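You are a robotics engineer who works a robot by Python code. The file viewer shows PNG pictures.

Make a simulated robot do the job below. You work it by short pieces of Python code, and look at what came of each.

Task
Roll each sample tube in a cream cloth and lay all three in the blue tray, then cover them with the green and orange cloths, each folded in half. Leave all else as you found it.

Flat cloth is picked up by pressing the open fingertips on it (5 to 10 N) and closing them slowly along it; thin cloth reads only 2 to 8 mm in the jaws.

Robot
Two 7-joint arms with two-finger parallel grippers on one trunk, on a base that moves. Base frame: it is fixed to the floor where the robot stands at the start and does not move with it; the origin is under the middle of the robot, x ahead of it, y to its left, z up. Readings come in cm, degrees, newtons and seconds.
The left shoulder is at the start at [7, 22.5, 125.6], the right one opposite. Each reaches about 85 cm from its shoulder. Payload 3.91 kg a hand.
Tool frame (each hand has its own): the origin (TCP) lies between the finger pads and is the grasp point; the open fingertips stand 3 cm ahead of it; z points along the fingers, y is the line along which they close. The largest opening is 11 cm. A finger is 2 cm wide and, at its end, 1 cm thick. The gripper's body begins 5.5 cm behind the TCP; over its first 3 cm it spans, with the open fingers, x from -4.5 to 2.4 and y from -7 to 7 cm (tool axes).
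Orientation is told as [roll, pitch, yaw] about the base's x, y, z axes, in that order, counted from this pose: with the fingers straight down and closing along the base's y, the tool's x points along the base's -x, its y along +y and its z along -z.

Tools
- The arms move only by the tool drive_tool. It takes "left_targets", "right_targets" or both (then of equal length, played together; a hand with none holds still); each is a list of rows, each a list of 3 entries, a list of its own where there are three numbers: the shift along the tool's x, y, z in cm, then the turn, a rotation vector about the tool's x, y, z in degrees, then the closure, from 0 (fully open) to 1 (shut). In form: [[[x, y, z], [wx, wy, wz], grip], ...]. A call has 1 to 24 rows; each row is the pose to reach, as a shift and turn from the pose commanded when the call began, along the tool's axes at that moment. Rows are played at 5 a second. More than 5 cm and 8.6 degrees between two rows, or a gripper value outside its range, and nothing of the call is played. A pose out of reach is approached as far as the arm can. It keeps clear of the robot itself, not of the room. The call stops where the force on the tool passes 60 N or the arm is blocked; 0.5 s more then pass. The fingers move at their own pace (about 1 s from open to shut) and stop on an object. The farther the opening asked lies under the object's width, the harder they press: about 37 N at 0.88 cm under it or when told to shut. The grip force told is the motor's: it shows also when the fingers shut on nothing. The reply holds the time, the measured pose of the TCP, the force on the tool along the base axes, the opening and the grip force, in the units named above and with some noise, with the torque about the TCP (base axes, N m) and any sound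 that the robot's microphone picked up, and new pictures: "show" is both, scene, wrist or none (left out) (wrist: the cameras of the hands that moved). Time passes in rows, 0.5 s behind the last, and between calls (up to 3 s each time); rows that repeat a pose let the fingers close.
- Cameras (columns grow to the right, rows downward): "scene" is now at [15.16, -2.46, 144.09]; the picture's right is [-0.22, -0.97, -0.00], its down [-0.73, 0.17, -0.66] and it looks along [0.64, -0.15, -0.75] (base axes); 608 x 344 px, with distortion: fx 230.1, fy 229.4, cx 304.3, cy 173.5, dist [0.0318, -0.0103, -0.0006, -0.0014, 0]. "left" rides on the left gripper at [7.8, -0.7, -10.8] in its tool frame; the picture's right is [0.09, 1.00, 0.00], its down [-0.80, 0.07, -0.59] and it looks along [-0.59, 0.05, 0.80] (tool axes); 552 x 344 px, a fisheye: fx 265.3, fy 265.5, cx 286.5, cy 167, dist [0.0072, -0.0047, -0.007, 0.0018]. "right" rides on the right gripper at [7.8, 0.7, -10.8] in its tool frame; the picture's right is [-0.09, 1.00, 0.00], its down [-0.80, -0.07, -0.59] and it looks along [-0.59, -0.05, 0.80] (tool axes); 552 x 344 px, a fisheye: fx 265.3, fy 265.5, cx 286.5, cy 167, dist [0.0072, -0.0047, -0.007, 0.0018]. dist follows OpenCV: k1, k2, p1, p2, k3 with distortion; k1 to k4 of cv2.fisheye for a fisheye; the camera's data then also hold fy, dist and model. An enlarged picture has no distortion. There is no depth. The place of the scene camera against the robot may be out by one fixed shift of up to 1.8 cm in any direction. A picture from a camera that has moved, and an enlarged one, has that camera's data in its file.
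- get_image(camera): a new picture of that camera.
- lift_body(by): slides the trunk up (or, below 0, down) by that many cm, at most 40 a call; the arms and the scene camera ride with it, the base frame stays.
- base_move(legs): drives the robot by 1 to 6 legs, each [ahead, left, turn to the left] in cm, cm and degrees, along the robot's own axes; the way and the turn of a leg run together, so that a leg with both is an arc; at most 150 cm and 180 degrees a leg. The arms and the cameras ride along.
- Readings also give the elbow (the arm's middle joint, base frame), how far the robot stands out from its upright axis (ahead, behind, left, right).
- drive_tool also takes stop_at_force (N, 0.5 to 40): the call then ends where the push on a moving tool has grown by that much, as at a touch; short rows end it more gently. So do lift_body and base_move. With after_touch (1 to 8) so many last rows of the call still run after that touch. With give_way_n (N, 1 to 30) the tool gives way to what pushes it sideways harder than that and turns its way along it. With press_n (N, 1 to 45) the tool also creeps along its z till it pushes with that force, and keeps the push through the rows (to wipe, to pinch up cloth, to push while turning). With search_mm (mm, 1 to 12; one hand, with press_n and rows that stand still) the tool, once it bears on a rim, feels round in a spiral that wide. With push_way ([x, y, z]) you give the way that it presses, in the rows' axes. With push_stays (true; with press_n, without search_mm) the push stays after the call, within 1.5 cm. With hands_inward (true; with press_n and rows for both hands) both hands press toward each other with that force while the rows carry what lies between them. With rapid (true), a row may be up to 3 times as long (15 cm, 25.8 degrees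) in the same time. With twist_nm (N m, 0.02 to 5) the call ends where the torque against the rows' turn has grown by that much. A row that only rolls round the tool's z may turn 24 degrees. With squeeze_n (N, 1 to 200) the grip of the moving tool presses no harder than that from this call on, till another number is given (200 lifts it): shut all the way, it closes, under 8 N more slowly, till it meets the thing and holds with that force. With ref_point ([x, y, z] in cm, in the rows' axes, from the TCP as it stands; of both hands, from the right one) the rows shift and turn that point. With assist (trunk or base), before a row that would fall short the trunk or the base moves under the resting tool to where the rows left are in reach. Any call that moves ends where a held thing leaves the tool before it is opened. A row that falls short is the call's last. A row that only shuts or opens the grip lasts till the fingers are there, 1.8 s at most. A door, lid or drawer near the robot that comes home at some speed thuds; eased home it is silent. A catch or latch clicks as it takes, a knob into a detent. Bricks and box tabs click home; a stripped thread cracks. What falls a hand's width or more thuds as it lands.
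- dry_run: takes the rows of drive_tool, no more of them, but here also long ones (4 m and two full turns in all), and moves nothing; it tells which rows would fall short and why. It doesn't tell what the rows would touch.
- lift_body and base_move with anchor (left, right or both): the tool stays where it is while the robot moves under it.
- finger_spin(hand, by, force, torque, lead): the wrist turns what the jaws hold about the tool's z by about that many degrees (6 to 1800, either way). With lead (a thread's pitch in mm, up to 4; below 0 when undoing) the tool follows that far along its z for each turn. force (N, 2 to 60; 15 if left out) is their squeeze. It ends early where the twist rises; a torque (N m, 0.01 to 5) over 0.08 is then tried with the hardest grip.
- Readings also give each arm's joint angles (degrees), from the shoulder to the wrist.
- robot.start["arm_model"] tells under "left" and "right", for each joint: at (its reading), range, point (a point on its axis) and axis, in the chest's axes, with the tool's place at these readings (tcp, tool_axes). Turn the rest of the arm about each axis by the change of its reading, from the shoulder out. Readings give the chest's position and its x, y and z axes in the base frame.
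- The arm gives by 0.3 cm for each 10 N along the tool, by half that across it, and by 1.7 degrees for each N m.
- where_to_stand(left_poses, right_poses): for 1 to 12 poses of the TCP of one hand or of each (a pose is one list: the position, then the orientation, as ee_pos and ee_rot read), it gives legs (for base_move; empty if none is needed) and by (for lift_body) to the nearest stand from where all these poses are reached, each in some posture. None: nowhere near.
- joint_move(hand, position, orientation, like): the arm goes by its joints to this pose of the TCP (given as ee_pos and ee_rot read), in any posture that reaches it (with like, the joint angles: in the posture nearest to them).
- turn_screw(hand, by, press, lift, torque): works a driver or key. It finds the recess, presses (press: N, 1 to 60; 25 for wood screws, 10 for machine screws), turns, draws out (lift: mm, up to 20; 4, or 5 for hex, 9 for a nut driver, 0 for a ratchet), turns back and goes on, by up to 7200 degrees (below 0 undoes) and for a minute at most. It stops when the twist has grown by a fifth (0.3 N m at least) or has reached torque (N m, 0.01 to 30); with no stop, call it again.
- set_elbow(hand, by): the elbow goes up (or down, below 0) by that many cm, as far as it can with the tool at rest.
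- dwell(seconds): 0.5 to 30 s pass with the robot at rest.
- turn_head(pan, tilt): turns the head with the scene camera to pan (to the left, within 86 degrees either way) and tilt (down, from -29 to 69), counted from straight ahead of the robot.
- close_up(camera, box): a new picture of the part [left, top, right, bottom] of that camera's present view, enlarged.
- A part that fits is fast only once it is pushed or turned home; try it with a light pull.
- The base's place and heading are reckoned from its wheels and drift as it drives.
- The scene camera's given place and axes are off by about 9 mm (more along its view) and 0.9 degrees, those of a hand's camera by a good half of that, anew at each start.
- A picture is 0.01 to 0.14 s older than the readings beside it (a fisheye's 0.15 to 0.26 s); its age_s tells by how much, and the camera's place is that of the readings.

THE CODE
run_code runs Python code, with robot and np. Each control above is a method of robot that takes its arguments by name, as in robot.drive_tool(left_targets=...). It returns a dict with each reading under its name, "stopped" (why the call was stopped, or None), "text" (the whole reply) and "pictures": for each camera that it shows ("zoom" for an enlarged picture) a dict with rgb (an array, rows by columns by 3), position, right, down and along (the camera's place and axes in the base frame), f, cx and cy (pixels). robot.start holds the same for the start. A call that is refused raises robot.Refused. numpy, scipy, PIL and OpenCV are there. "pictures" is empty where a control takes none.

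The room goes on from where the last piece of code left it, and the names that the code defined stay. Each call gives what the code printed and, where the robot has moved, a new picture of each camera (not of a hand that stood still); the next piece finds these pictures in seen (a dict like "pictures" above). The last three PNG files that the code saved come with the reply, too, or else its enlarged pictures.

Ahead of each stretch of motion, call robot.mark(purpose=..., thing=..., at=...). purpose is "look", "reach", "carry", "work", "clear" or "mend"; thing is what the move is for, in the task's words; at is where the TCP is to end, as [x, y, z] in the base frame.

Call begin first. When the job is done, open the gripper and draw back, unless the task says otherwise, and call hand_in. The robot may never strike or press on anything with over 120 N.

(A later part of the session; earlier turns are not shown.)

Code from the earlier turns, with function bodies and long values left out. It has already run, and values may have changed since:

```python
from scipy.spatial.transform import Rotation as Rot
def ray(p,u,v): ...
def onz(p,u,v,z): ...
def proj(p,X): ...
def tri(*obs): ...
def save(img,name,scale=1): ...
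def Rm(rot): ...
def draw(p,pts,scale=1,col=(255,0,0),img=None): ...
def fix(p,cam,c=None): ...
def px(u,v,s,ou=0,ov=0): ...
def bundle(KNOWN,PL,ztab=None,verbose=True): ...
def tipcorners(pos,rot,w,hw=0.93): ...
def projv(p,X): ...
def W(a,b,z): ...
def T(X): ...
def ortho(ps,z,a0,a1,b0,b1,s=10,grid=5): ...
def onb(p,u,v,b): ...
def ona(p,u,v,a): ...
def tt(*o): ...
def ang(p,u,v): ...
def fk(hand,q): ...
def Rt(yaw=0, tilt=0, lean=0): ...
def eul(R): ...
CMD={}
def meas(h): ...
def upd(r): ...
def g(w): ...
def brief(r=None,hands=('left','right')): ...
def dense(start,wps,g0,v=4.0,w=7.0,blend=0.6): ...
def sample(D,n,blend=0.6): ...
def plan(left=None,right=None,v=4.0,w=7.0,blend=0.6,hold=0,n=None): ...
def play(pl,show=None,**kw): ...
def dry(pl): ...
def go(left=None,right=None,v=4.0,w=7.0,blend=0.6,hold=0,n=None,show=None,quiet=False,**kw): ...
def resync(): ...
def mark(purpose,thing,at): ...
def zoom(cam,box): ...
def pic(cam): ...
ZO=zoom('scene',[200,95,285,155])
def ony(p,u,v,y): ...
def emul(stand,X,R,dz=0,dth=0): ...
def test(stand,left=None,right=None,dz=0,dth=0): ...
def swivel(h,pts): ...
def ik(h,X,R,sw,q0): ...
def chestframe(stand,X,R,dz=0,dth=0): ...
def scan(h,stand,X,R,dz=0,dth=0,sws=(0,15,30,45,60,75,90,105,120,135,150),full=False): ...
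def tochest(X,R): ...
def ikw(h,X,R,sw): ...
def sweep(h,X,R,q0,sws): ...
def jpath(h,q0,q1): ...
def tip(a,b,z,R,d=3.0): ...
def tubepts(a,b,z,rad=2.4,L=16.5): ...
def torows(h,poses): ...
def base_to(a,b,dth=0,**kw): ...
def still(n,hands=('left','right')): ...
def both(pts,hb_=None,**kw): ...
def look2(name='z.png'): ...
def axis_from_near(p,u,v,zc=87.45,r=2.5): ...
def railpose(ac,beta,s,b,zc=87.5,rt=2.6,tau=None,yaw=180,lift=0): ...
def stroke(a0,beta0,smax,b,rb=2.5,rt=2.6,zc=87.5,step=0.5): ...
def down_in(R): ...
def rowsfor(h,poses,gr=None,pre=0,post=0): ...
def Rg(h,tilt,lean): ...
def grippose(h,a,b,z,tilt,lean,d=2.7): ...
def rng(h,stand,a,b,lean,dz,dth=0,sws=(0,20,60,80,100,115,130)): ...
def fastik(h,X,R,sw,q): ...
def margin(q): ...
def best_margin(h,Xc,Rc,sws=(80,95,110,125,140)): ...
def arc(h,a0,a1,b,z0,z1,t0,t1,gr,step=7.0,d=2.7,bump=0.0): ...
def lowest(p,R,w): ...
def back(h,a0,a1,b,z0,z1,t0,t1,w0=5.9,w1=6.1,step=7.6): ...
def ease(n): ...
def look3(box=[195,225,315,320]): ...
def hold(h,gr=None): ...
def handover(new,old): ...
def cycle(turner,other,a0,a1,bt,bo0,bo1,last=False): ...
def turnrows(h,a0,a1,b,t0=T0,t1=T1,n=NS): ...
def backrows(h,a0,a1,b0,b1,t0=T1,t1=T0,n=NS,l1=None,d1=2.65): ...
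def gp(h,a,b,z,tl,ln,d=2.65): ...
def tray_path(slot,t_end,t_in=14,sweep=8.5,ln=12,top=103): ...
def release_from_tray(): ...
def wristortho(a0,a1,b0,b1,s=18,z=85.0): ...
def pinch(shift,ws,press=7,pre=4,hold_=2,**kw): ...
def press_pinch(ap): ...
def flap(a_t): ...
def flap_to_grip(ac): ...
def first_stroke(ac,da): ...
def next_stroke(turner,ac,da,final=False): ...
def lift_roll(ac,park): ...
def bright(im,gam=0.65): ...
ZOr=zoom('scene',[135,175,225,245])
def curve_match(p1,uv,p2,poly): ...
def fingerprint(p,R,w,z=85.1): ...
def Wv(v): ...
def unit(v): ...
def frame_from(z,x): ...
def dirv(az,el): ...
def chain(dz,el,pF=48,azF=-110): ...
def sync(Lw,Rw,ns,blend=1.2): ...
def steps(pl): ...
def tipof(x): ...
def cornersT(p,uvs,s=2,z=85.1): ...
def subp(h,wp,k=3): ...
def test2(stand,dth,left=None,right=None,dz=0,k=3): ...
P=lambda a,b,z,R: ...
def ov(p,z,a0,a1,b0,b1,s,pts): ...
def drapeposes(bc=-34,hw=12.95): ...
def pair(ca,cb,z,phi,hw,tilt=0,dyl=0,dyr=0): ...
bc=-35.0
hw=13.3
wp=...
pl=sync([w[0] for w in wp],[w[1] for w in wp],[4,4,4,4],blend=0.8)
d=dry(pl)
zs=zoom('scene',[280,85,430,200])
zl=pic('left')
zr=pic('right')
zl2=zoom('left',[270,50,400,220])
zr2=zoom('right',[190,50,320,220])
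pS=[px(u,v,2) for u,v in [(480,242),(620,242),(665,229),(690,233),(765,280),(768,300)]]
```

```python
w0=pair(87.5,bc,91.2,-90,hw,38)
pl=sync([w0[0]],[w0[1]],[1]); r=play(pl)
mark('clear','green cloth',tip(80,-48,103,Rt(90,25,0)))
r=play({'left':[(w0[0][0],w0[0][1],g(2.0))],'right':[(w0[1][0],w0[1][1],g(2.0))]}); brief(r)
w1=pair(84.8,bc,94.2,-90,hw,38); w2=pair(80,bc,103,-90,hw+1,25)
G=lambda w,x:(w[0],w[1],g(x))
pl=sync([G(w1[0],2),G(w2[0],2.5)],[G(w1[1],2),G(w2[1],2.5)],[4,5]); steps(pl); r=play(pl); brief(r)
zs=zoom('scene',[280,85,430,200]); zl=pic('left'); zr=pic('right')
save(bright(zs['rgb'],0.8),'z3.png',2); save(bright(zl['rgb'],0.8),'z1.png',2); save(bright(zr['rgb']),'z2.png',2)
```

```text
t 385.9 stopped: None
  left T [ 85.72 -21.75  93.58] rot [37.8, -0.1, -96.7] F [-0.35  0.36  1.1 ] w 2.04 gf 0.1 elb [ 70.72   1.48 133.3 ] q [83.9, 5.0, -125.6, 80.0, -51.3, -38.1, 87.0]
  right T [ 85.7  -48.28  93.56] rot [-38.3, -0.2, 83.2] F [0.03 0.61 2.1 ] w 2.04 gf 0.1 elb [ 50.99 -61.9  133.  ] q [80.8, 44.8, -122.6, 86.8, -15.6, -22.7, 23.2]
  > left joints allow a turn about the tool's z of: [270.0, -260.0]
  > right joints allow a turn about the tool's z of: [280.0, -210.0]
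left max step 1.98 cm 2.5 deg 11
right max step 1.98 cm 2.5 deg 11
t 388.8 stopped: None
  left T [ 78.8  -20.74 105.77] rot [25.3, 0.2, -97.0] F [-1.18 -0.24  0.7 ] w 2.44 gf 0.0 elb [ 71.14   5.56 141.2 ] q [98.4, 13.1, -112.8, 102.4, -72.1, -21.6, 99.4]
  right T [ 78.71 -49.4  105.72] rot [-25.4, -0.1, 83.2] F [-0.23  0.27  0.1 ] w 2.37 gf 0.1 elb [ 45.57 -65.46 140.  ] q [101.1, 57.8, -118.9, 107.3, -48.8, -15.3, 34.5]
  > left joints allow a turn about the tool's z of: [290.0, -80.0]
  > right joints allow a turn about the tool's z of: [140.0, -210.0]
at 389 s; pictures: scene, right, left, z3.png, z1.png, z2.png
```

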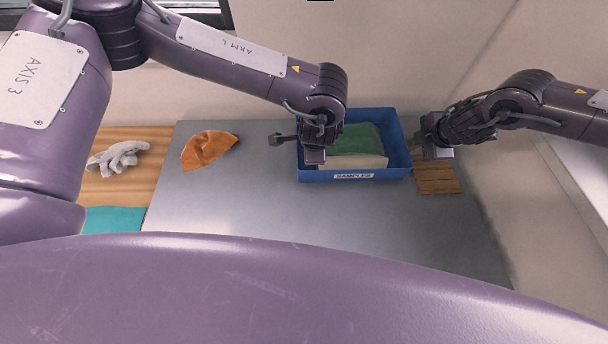

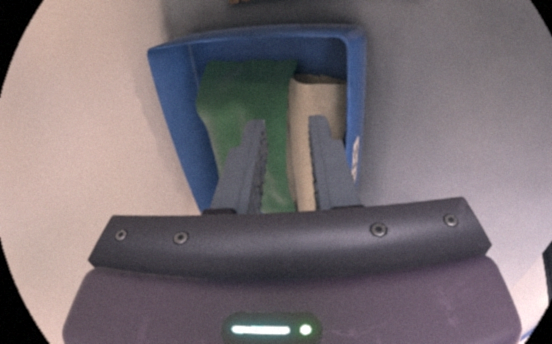

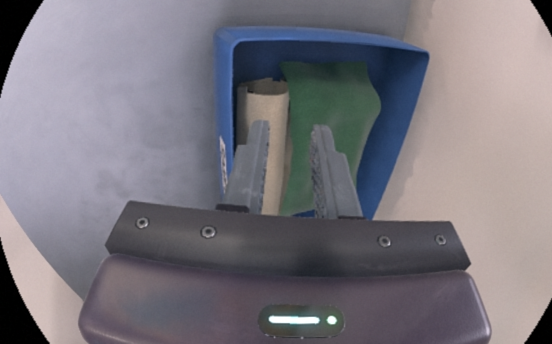

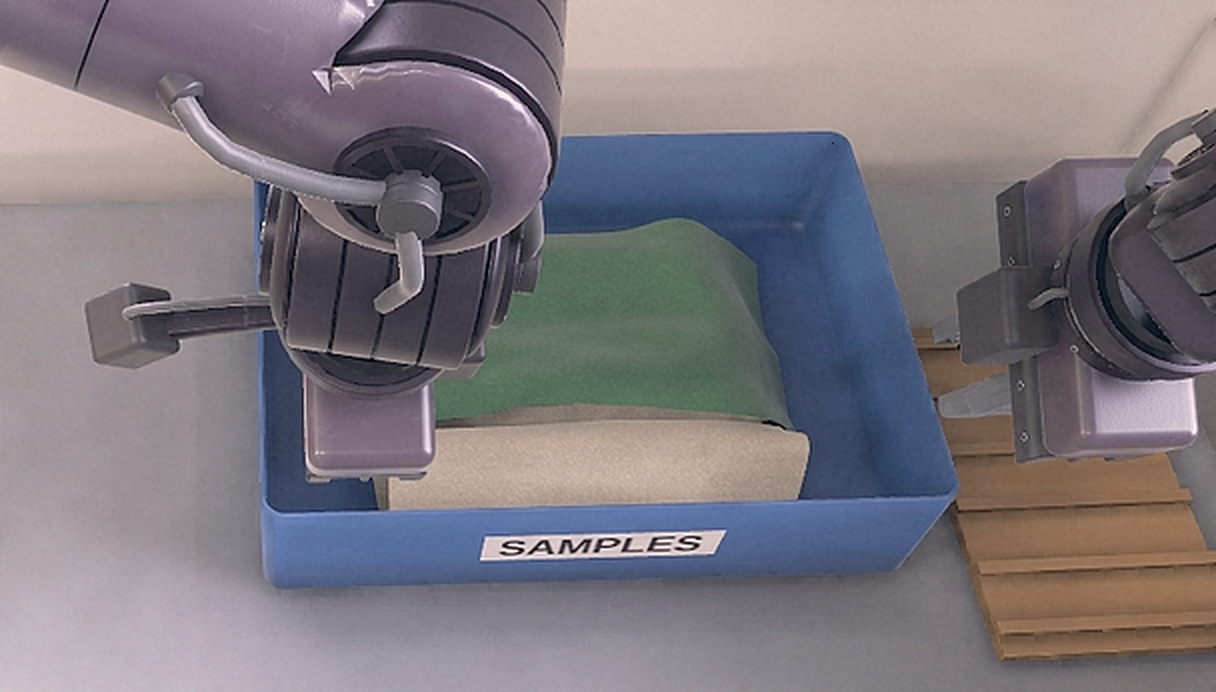

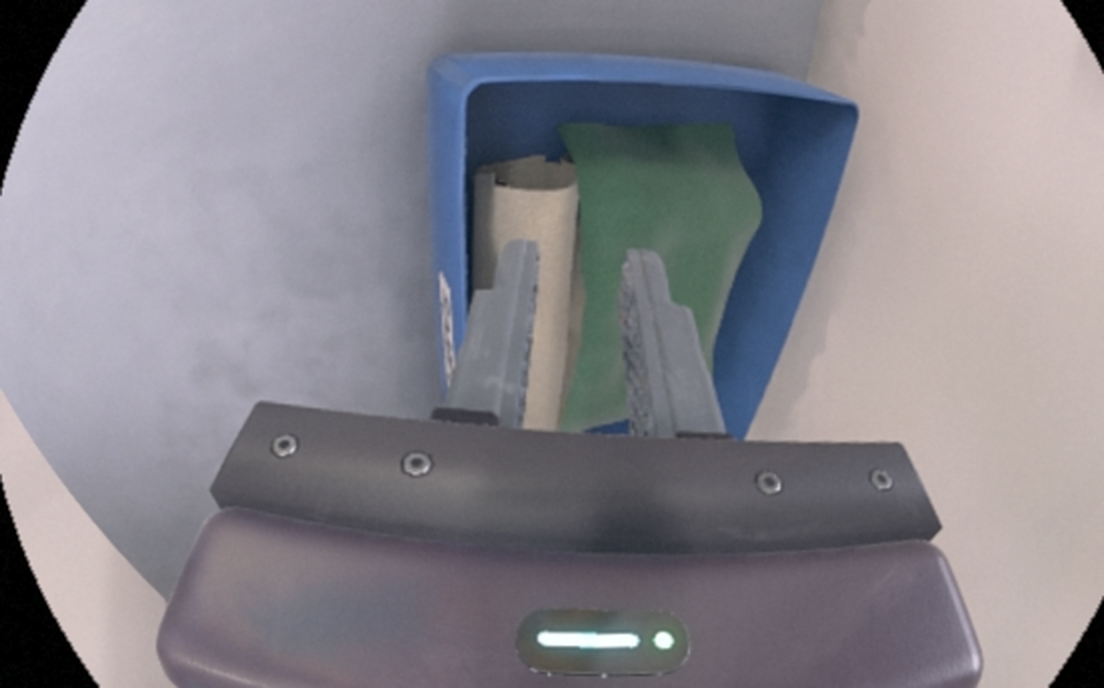

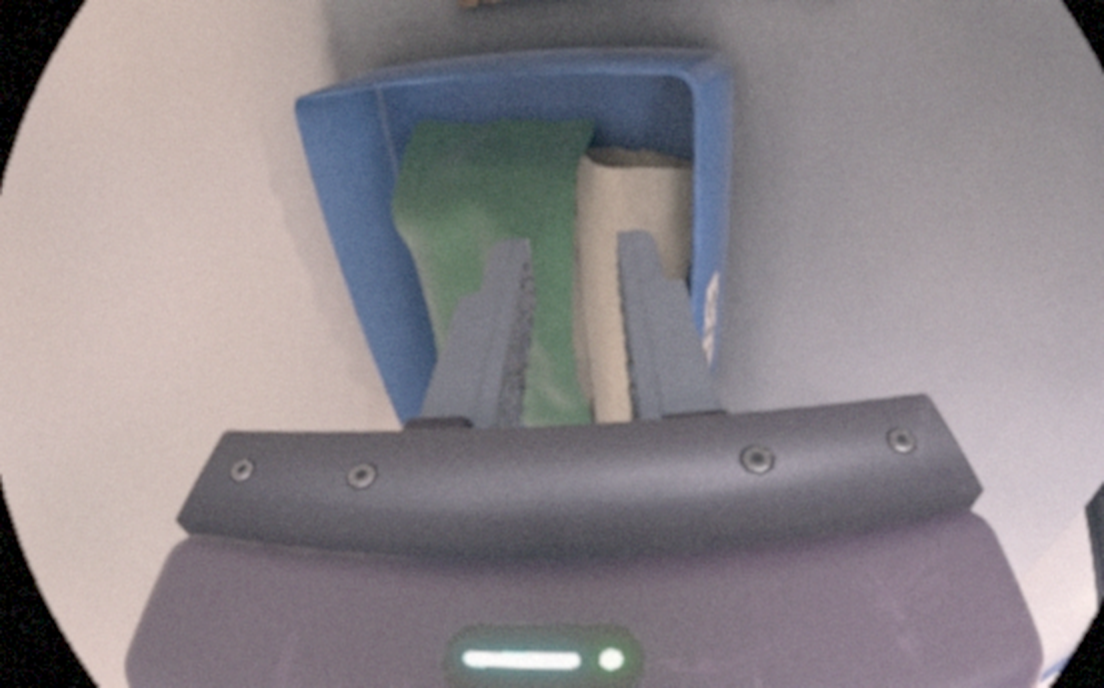

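```python
zo=zoom('scene',[172,122,248,178])
save(bright(zo['rgb'],0.75),'z1.png',2)
save(bright(ortho([zo],85.6,80,108,-4,30,s=30),0.75),'o1.png')
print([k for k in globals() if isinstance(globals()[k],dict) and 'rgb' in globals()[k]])
```

```text
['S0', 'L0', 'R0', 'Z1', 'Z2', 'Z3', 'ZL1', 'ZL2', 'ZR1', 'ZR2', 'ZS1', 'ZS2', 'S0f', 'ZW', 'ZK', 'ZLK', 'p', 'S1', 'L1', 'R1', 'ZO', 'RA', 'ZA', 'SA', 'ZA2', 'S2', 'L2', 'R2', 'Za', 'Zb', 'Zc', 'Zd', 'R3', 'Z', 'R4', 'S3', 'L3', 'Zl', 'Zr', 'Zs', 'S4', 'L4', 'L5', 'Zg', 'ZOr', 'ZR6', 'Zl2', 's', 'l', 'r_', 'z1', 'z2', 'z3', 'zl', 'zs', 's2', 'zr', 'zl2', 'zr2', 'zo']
at 389 s; pictures: z1.png, o1.png
```

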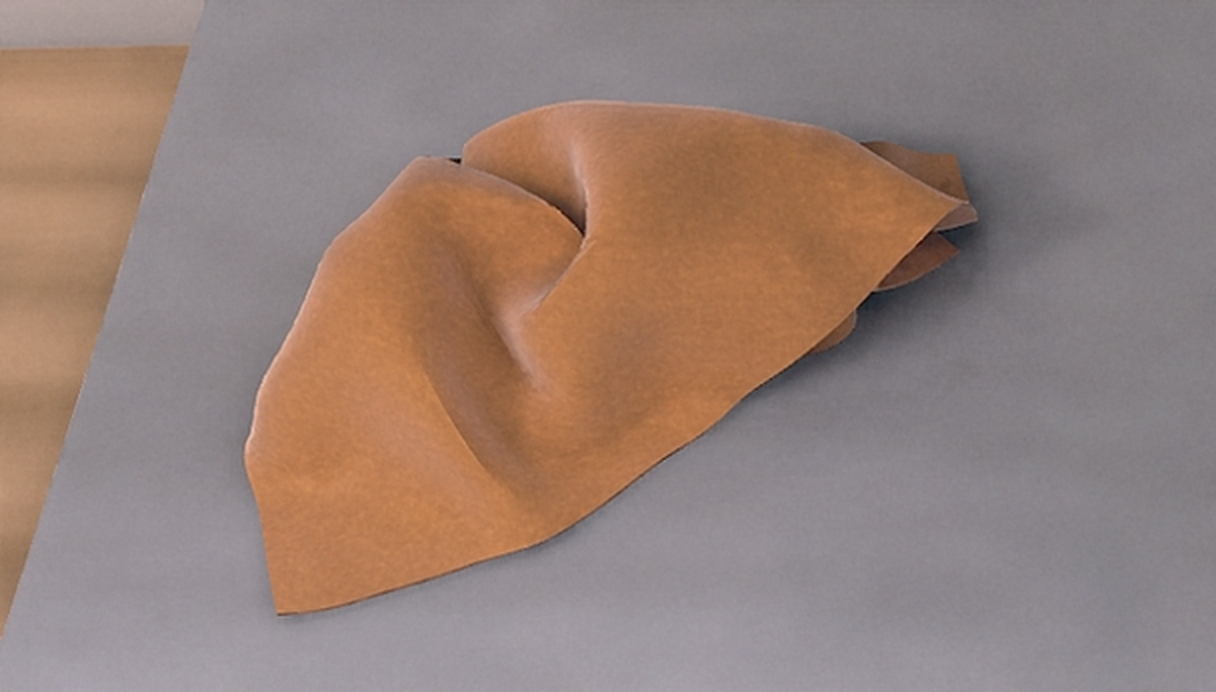

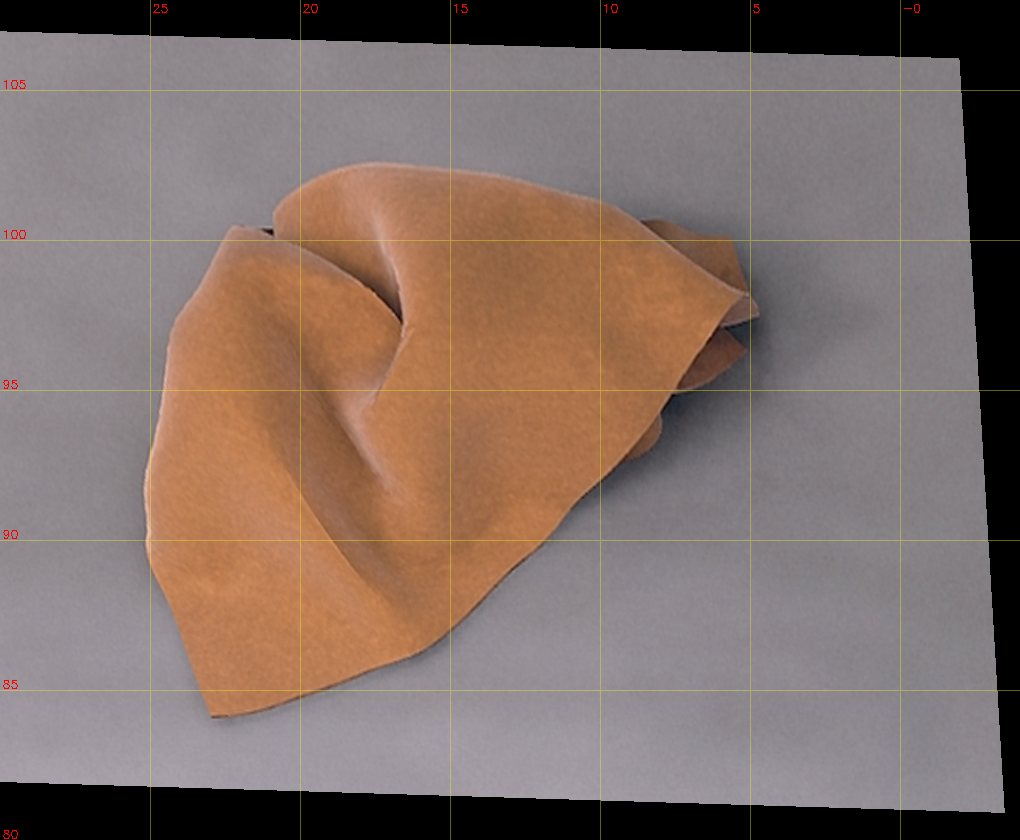

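```python
for nm in ('ZO','ZOr','Zg'):
    p_=globals()[nm]; print(nm,T(p_['position']),p_['rgb'].shape)
save(bright(ZOr['rgb'],0.7),'z1.png',2); save(bright(ZO['rgb'],0.7),'z2.png',2)
z6=zoom('scene',[215,126,247,156]); save(bright(z6['rgb'],0.55),'z3.png',1.6)
```

```text
ZO [ 13.79  -0.75 144.87] (346, 608, 3)
ZOr [ 39.57 -18.05 156.84] (346, 608, 3)
Zg [ 39.57 -18.05 156.84] (346, 608, 3)
at 389 s; pictures: z1.png, z2.png, z3.png
```

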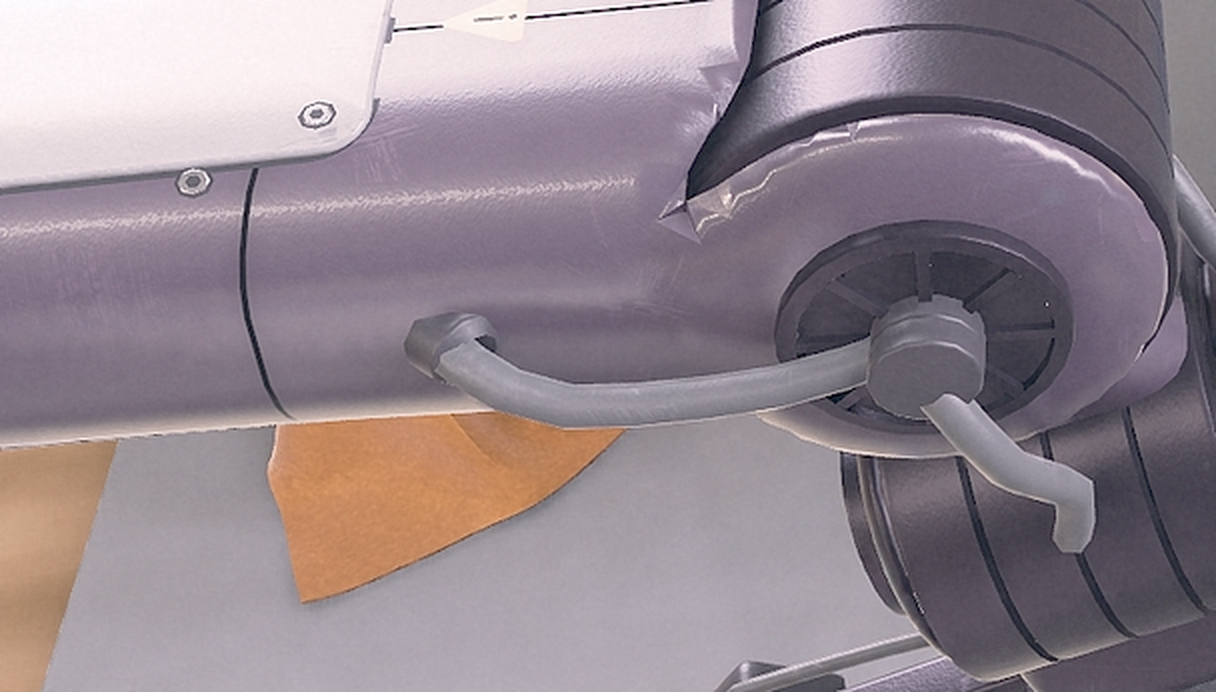

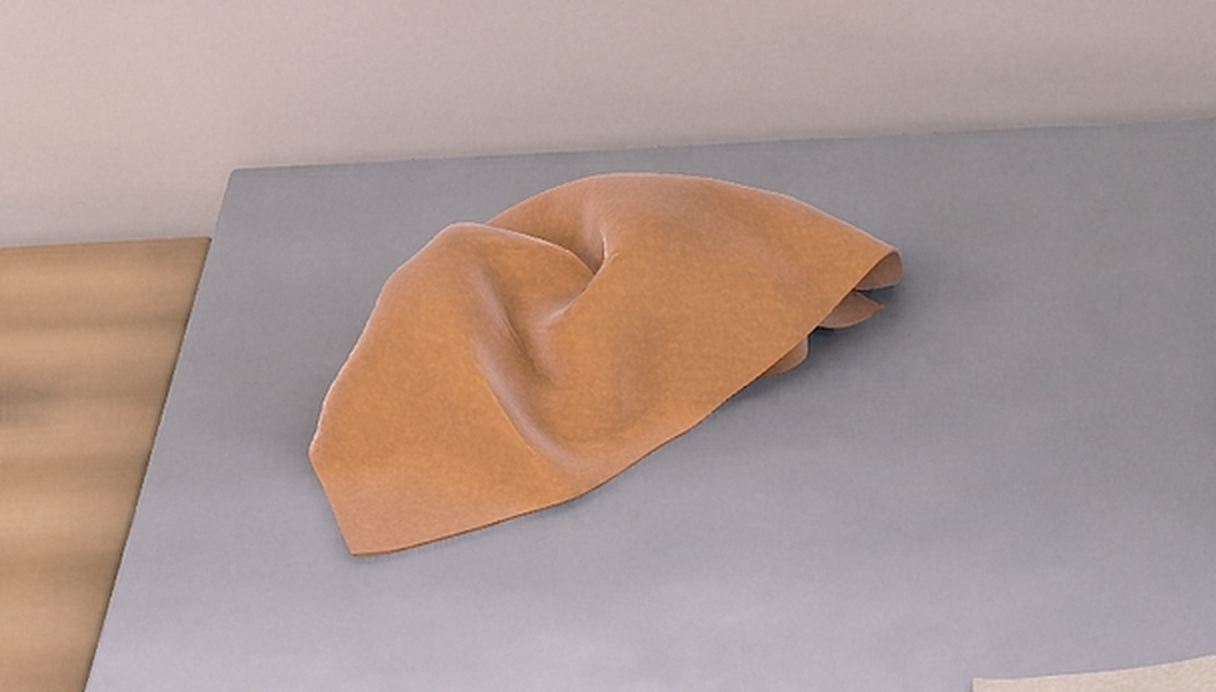

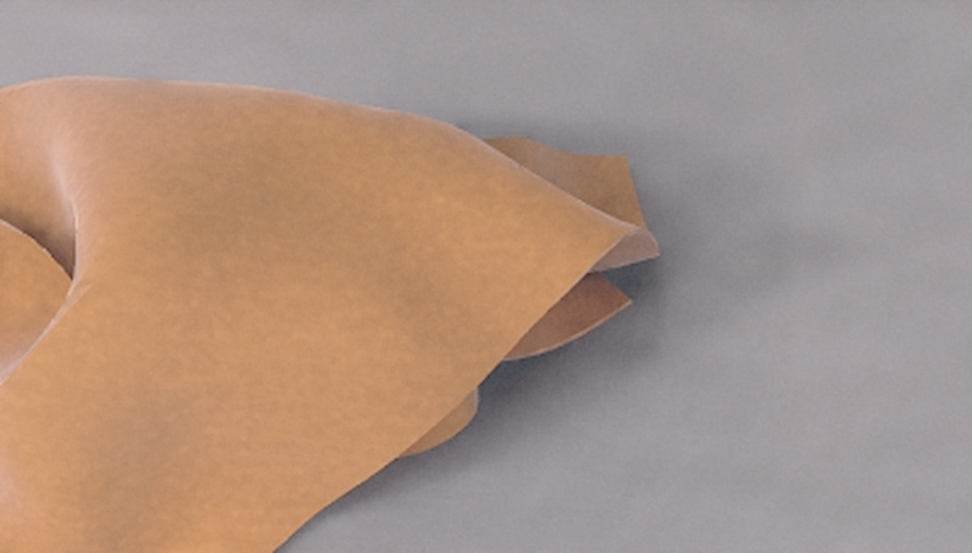

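```python
Yz=lambda d: Rot.from_euler('z',d,degrees=True).as_matrix()
RLo=Rt(-71,0,0); RRw=Yz(-25)@Rt(90,0,30)
O1=T(onz(zo,*px(277,615,2),85.15)); print(O1)
azv=lambda d: np.array([np.cos(np.radians(d)),np.sin(np.radians(d)),0])
c=O1+2.0*azv(-73)+2.05*azv(19)
Lw=[(tip(82,2,101,Rt(-80,12,0)),Rt(-80,12,0),g(3)),(tip(c[0],c[1],90.5,RLo),RLo,g(3))]
Rw=[(tip(73,-35,102,Rt(78,18,14)),Rt(78,18,14),g(3)),(tip(68,-20,100,RRw),RRw,g(3))]
pl=sync(Lw,Rw,[7,7]); steps(pl); d=dry(pl)
if 'every row' in d['text']:
    mark('reach','orange cloth',W(c[0],c[1],88.3)); r=play(pl); brief(r)
zl=zoom('left',[170,0,420,200]); zr=pic('right'); zs=zoom('scene',[285,95,425,195])
fp=fingerprint(*CMD['left'],3)
save(bright(ov(zl,85.15,79,99,10,32,35,fp),0.8),'o1.png'); save(bright(zr['rgb'],0.8),'z2.png',2); save(bright(zs['rgb'],0.8),'z3.png',2)
```

```text
[84.34 23.2  85.15]
left max step 3.26 cm 2.3 deg 16
right max step 2.15 cm 3.2 deg 16
dry(16 rows): every row is in reach
t 393.1 stopped: None
  left T [86.94 21.91 93.5 ] rot [-0.1, 0.0, -77.9] F [-0.92 -0.71  1.4 ] w 3.03 gf 0.0 elb [ 62.74  27.02 135.6 ] q [86.3, 58.1, -122.1, 70.0, -55.7, 9.5, 44.9]
  right T [ 67.41 -21.42 102.57] rot [-0.1, -29.9, 58.1] F [ 0.19  0.12 -0.1 ] w 2.96 gf 0.1 elb [ 53.65 -59.77 134.2 ] q [83.2, 38.9, -108.7, 119.8, -41.1, -15.9, 85.0]
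  > left joints allow a turn about the tool's z of: [220.0, -140.0]
  > right joints allow a turn about the tool's z of: [90.0, -270.0]
at 393 s; pictures: scene, right, left, o1.png, z2.png, z3.png
```

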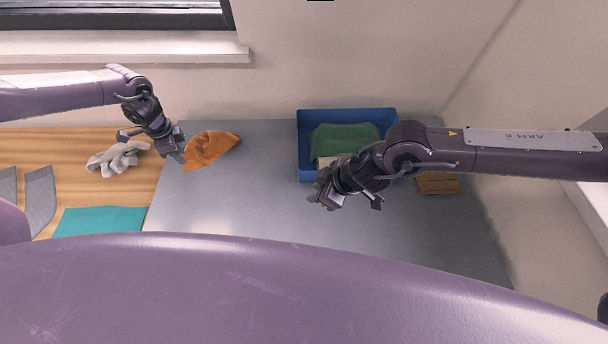

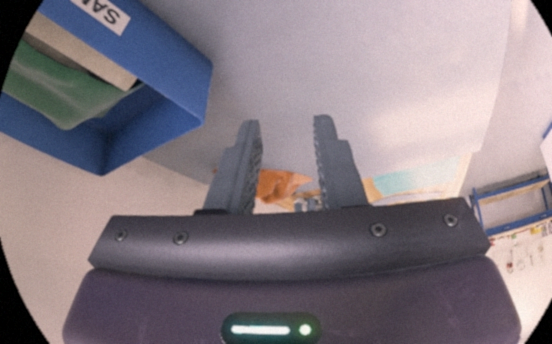

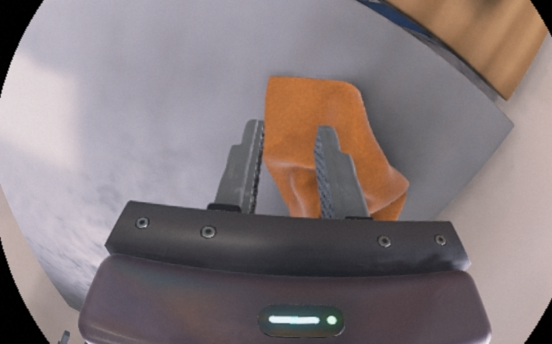

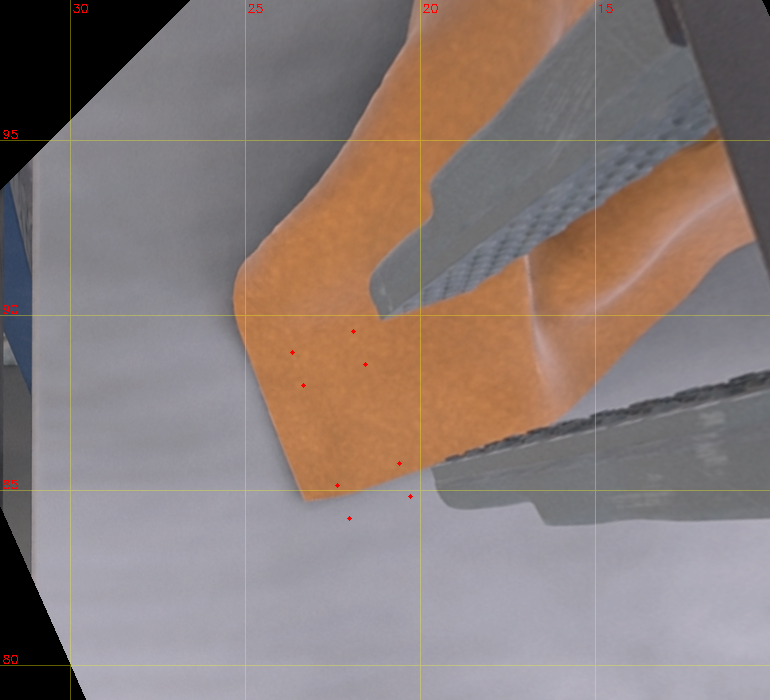

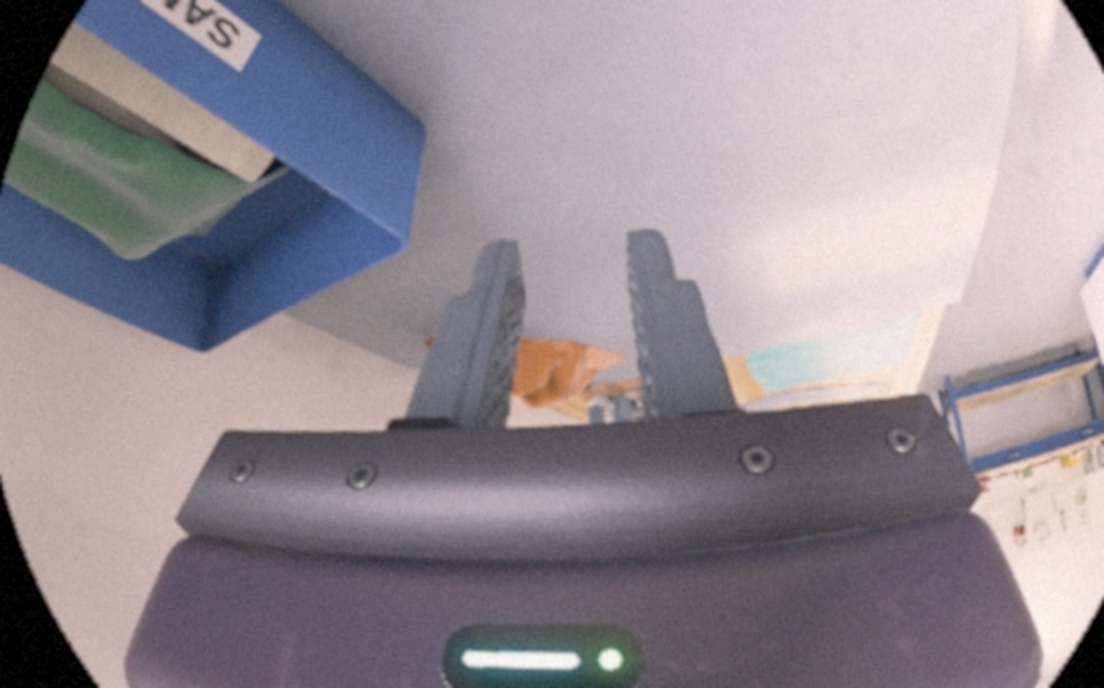

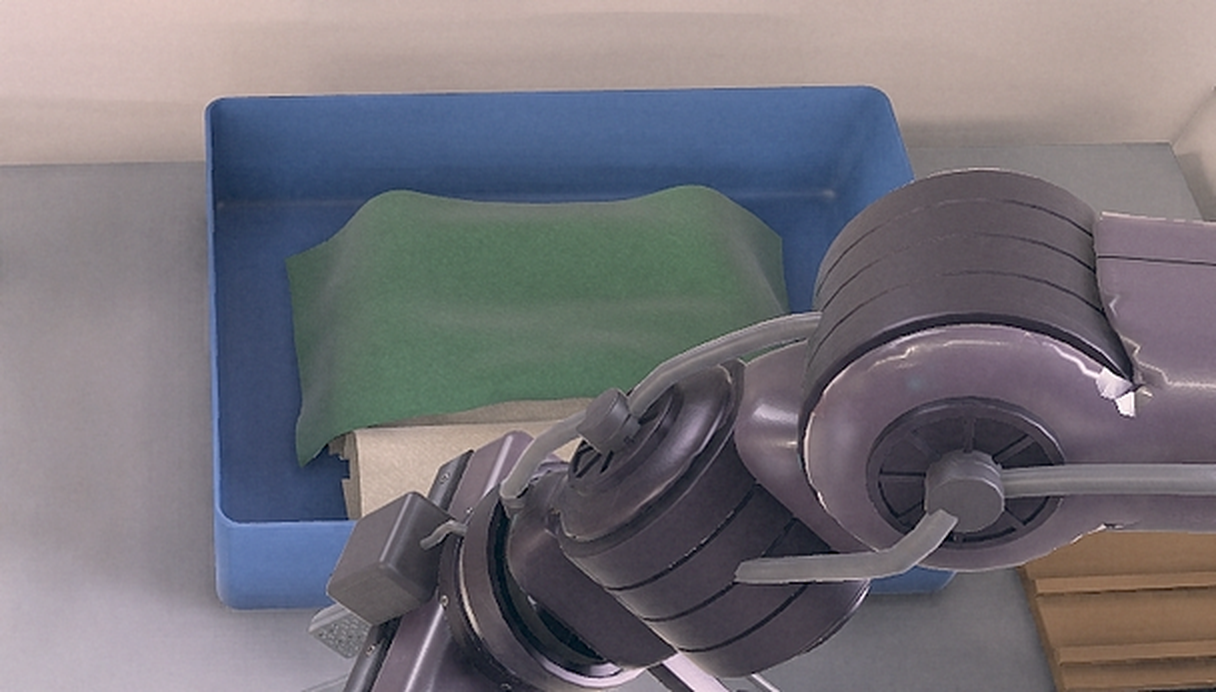

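```python
c2=c+0.4*azv(19)
go(left=[(W(c2[0],c2[1],88.5),RLo,g(3))],v=1.8)
r=pinch({'left':[0,0,0]},[2.3,1.5,0.7,0],press=7,pre=3,hold_=3)
zl=zoom('left',[200,40,400,200]); zs=zoom('scene',[160,115,250,180])
save(bright(zl['rgb'],0.8),'z1.png',1.6); save(bright(zs['rgb'],0.8),'z3.png',1.6)
```

```text
t 394.3 stopped: None
  left T [87.35 22.02 88.49] rot [-0.2, 0.0, -77.9] F [ 0.53 -0.24  1.3 ] w 3.03 gf 0.1 elb [ 64.32  24.79 133.  ] q [79.9, 52.1, -124.7, 61.8, -48.4, 12.9, 46.1]
  > left joints allow a turn about the tool's z of: [230.0, -140.0]
t 402.1 stopped: None
  left T [87.33 21.98 88.18] rot [-0.1, 0.1, -78.0] F [1.23 0.65 6.7 ] w 0.18 gf 5.3 elb [ 64.44  24.5  132.8 ] q [79.1, 51.6, -124.5, 60.9, -48.1, 13.0, 46.0]
  > left joints allow a turn about the tool's z of: [230.0, -150.0]
at 402 s; pictures: scene, left, z1.png, z3.png
```

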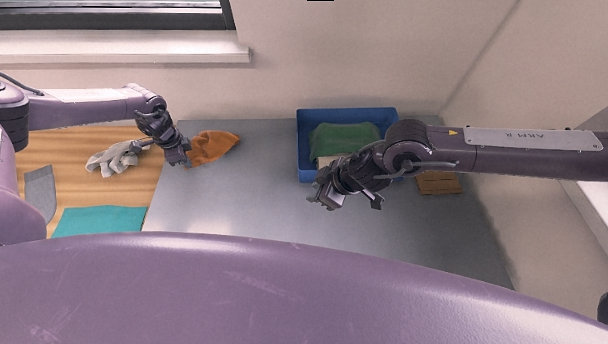

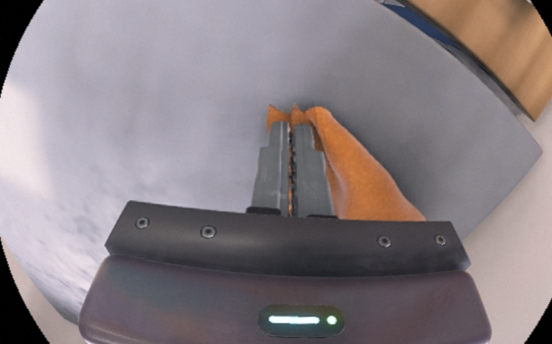

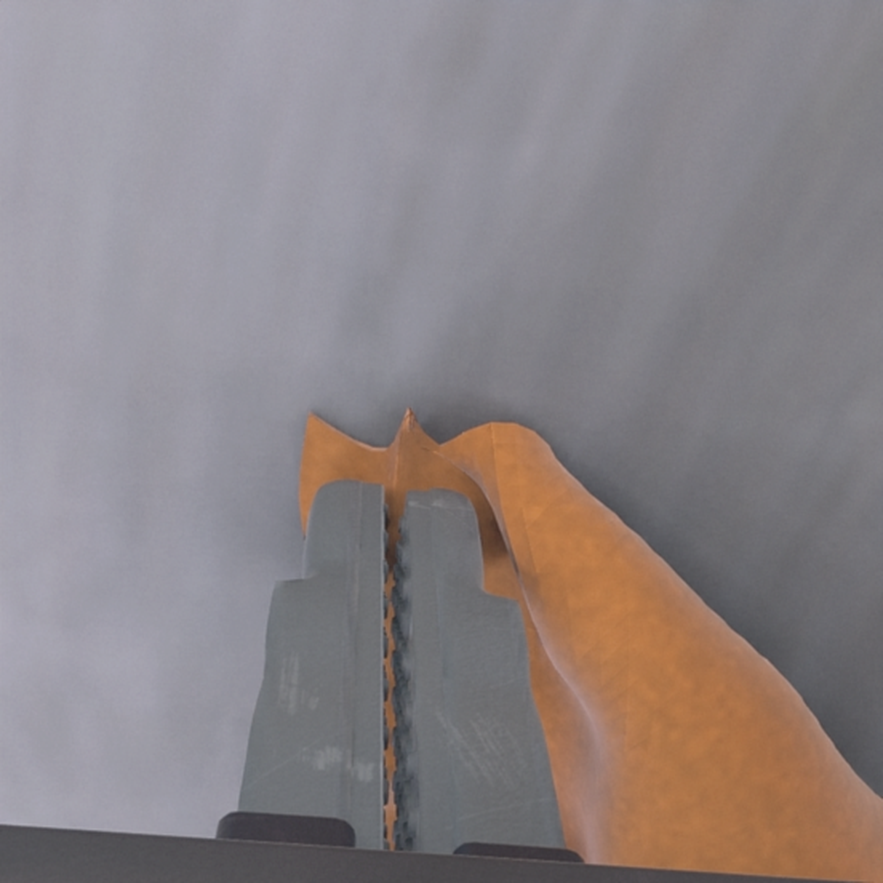

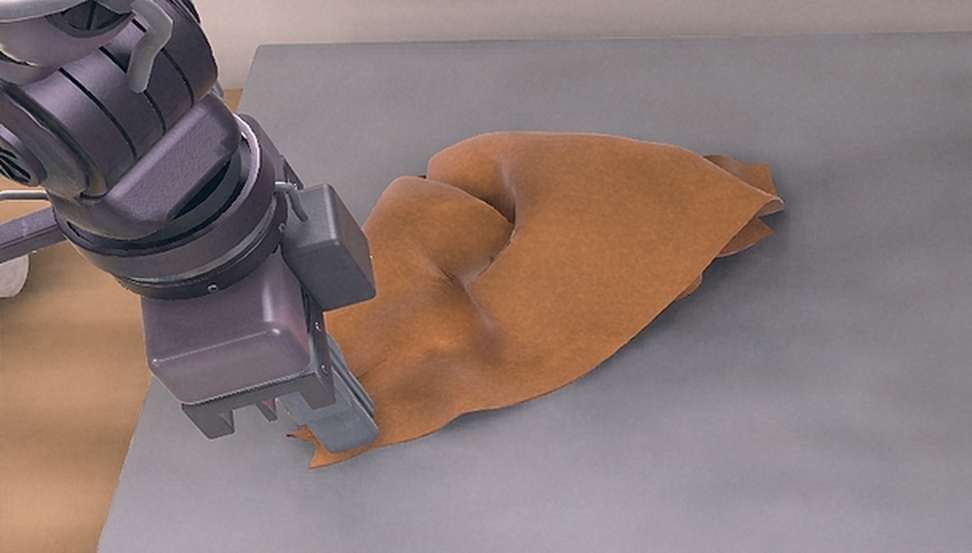

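```python
R1=Yz(15)@Rt(-90,10,10); R2=Yz(10)@Rt(-90,15,25)
Lw=[(tip(82,21,98,R1),R1,1),(tip(69,11,108,R2),R2,1)]
pl=sync(Lw,None,[6,8]); steps(pl); d=dry(pl)
if 'every row' in d['text']:
    mark('work','orange cloth',Lw[-1][0]); r=play(pl); brief(r)
zl=pic('left'); zs=zoom('scene',[150,115,280,215]); zr=pic('right')
save(bright(zl['rgb'],0.8),'z1.png',1.6); save(bright(zs['rgb'],0.8),'z3.png',2); save(zr['rgb'],'z2.png',1.6)
```

```text
left max step 2.41 cm 2.4 deg 16
dry(16 rows): every row is in reach
t 405.9 stopped: None
  left T [ 68.41   9.71 110.36] rot [15.0, 24.7, -86.4] F [-0.14  1.19 -1.  ] w 0.18 gf 4.8 elb [ 64.1   21.54 149.7 ] q [125.2, 43.0, -139.3, 138.3, -83.8, -7.8, 104.0]
  right T [ 67.41 -21.43 102.57] rot [-0.1, -29.9, 58.2] F [ 0.62  1.58 -1.3 ] w 2.96 gf 0.0 elb [ 53.74 -59.66 134.2 ] q [83.2, 38.8, -108.6, 119.8, -41.3, -15.8, 85.1]
  > left joints allow a turn about the tool's z of: [270.0, -60.0]
at 406 s; pictures: scene, left, z1.png, z3.png, z2.png
```

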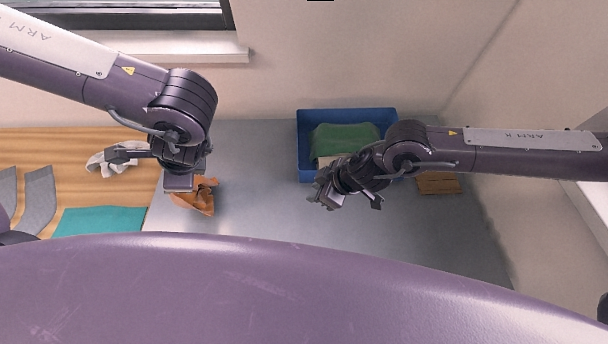

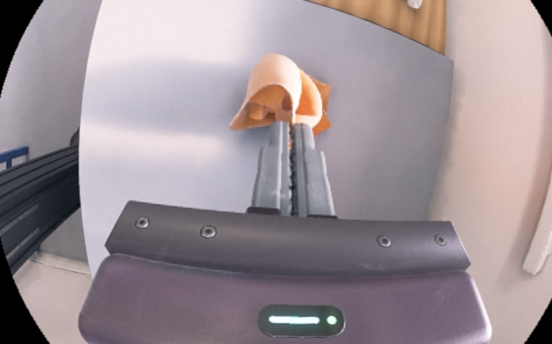

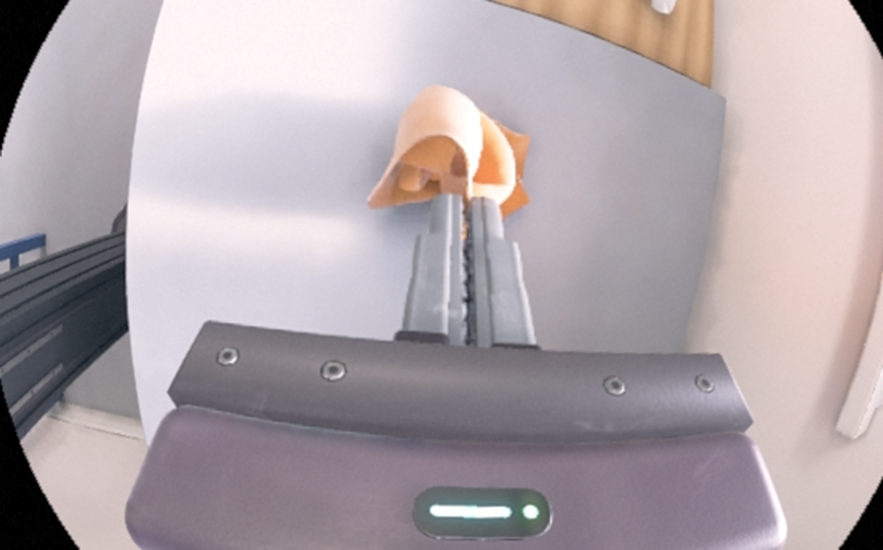

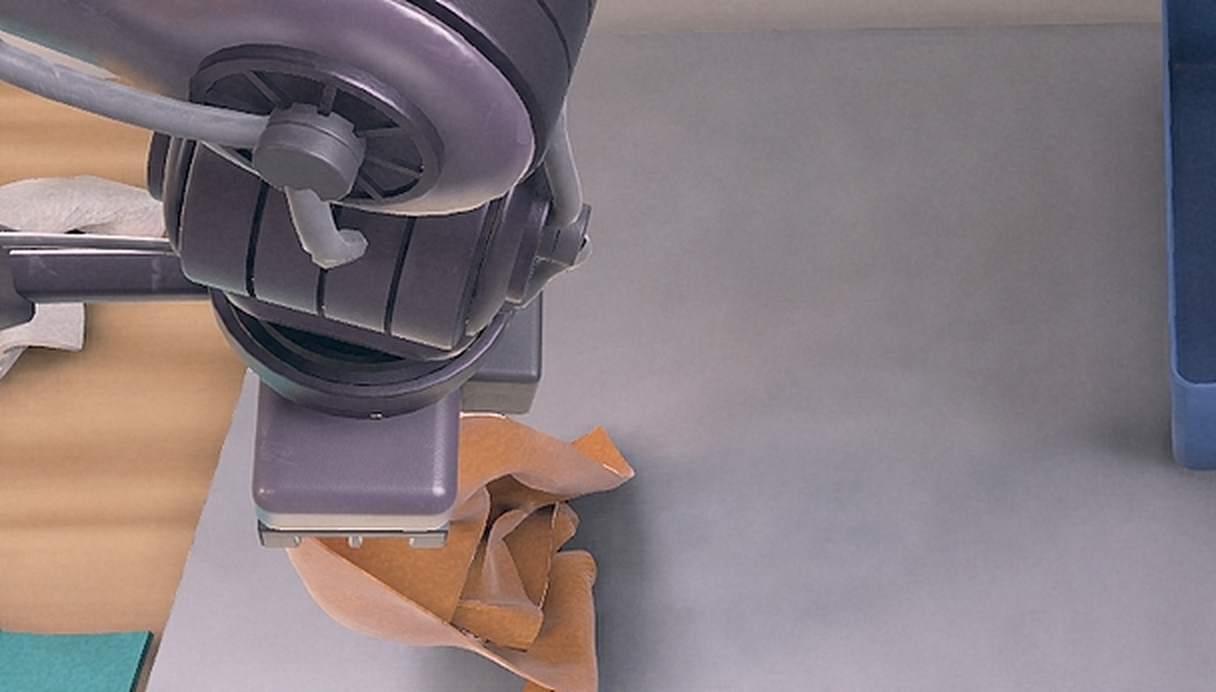

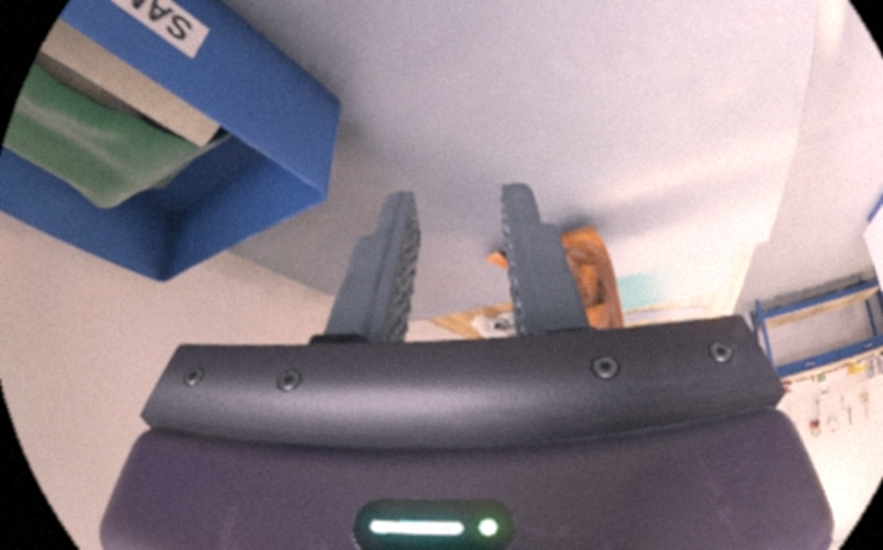

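```python
zl=zoom('left',[215,40,345,170]); zs=zoom('scene',[160,168,240,222]); zr=zoom('right',[295,130,405,215])
save(zl['rgb'],'z1.png',1.8); save(bright(zs['rgb'],0.8),'z3.png',2); save(zr['rgb'][::-1,::-1],'z2.png',1.6)
```

```text
at 406 s; pictures: z1.png, z3.png, z2.png
```

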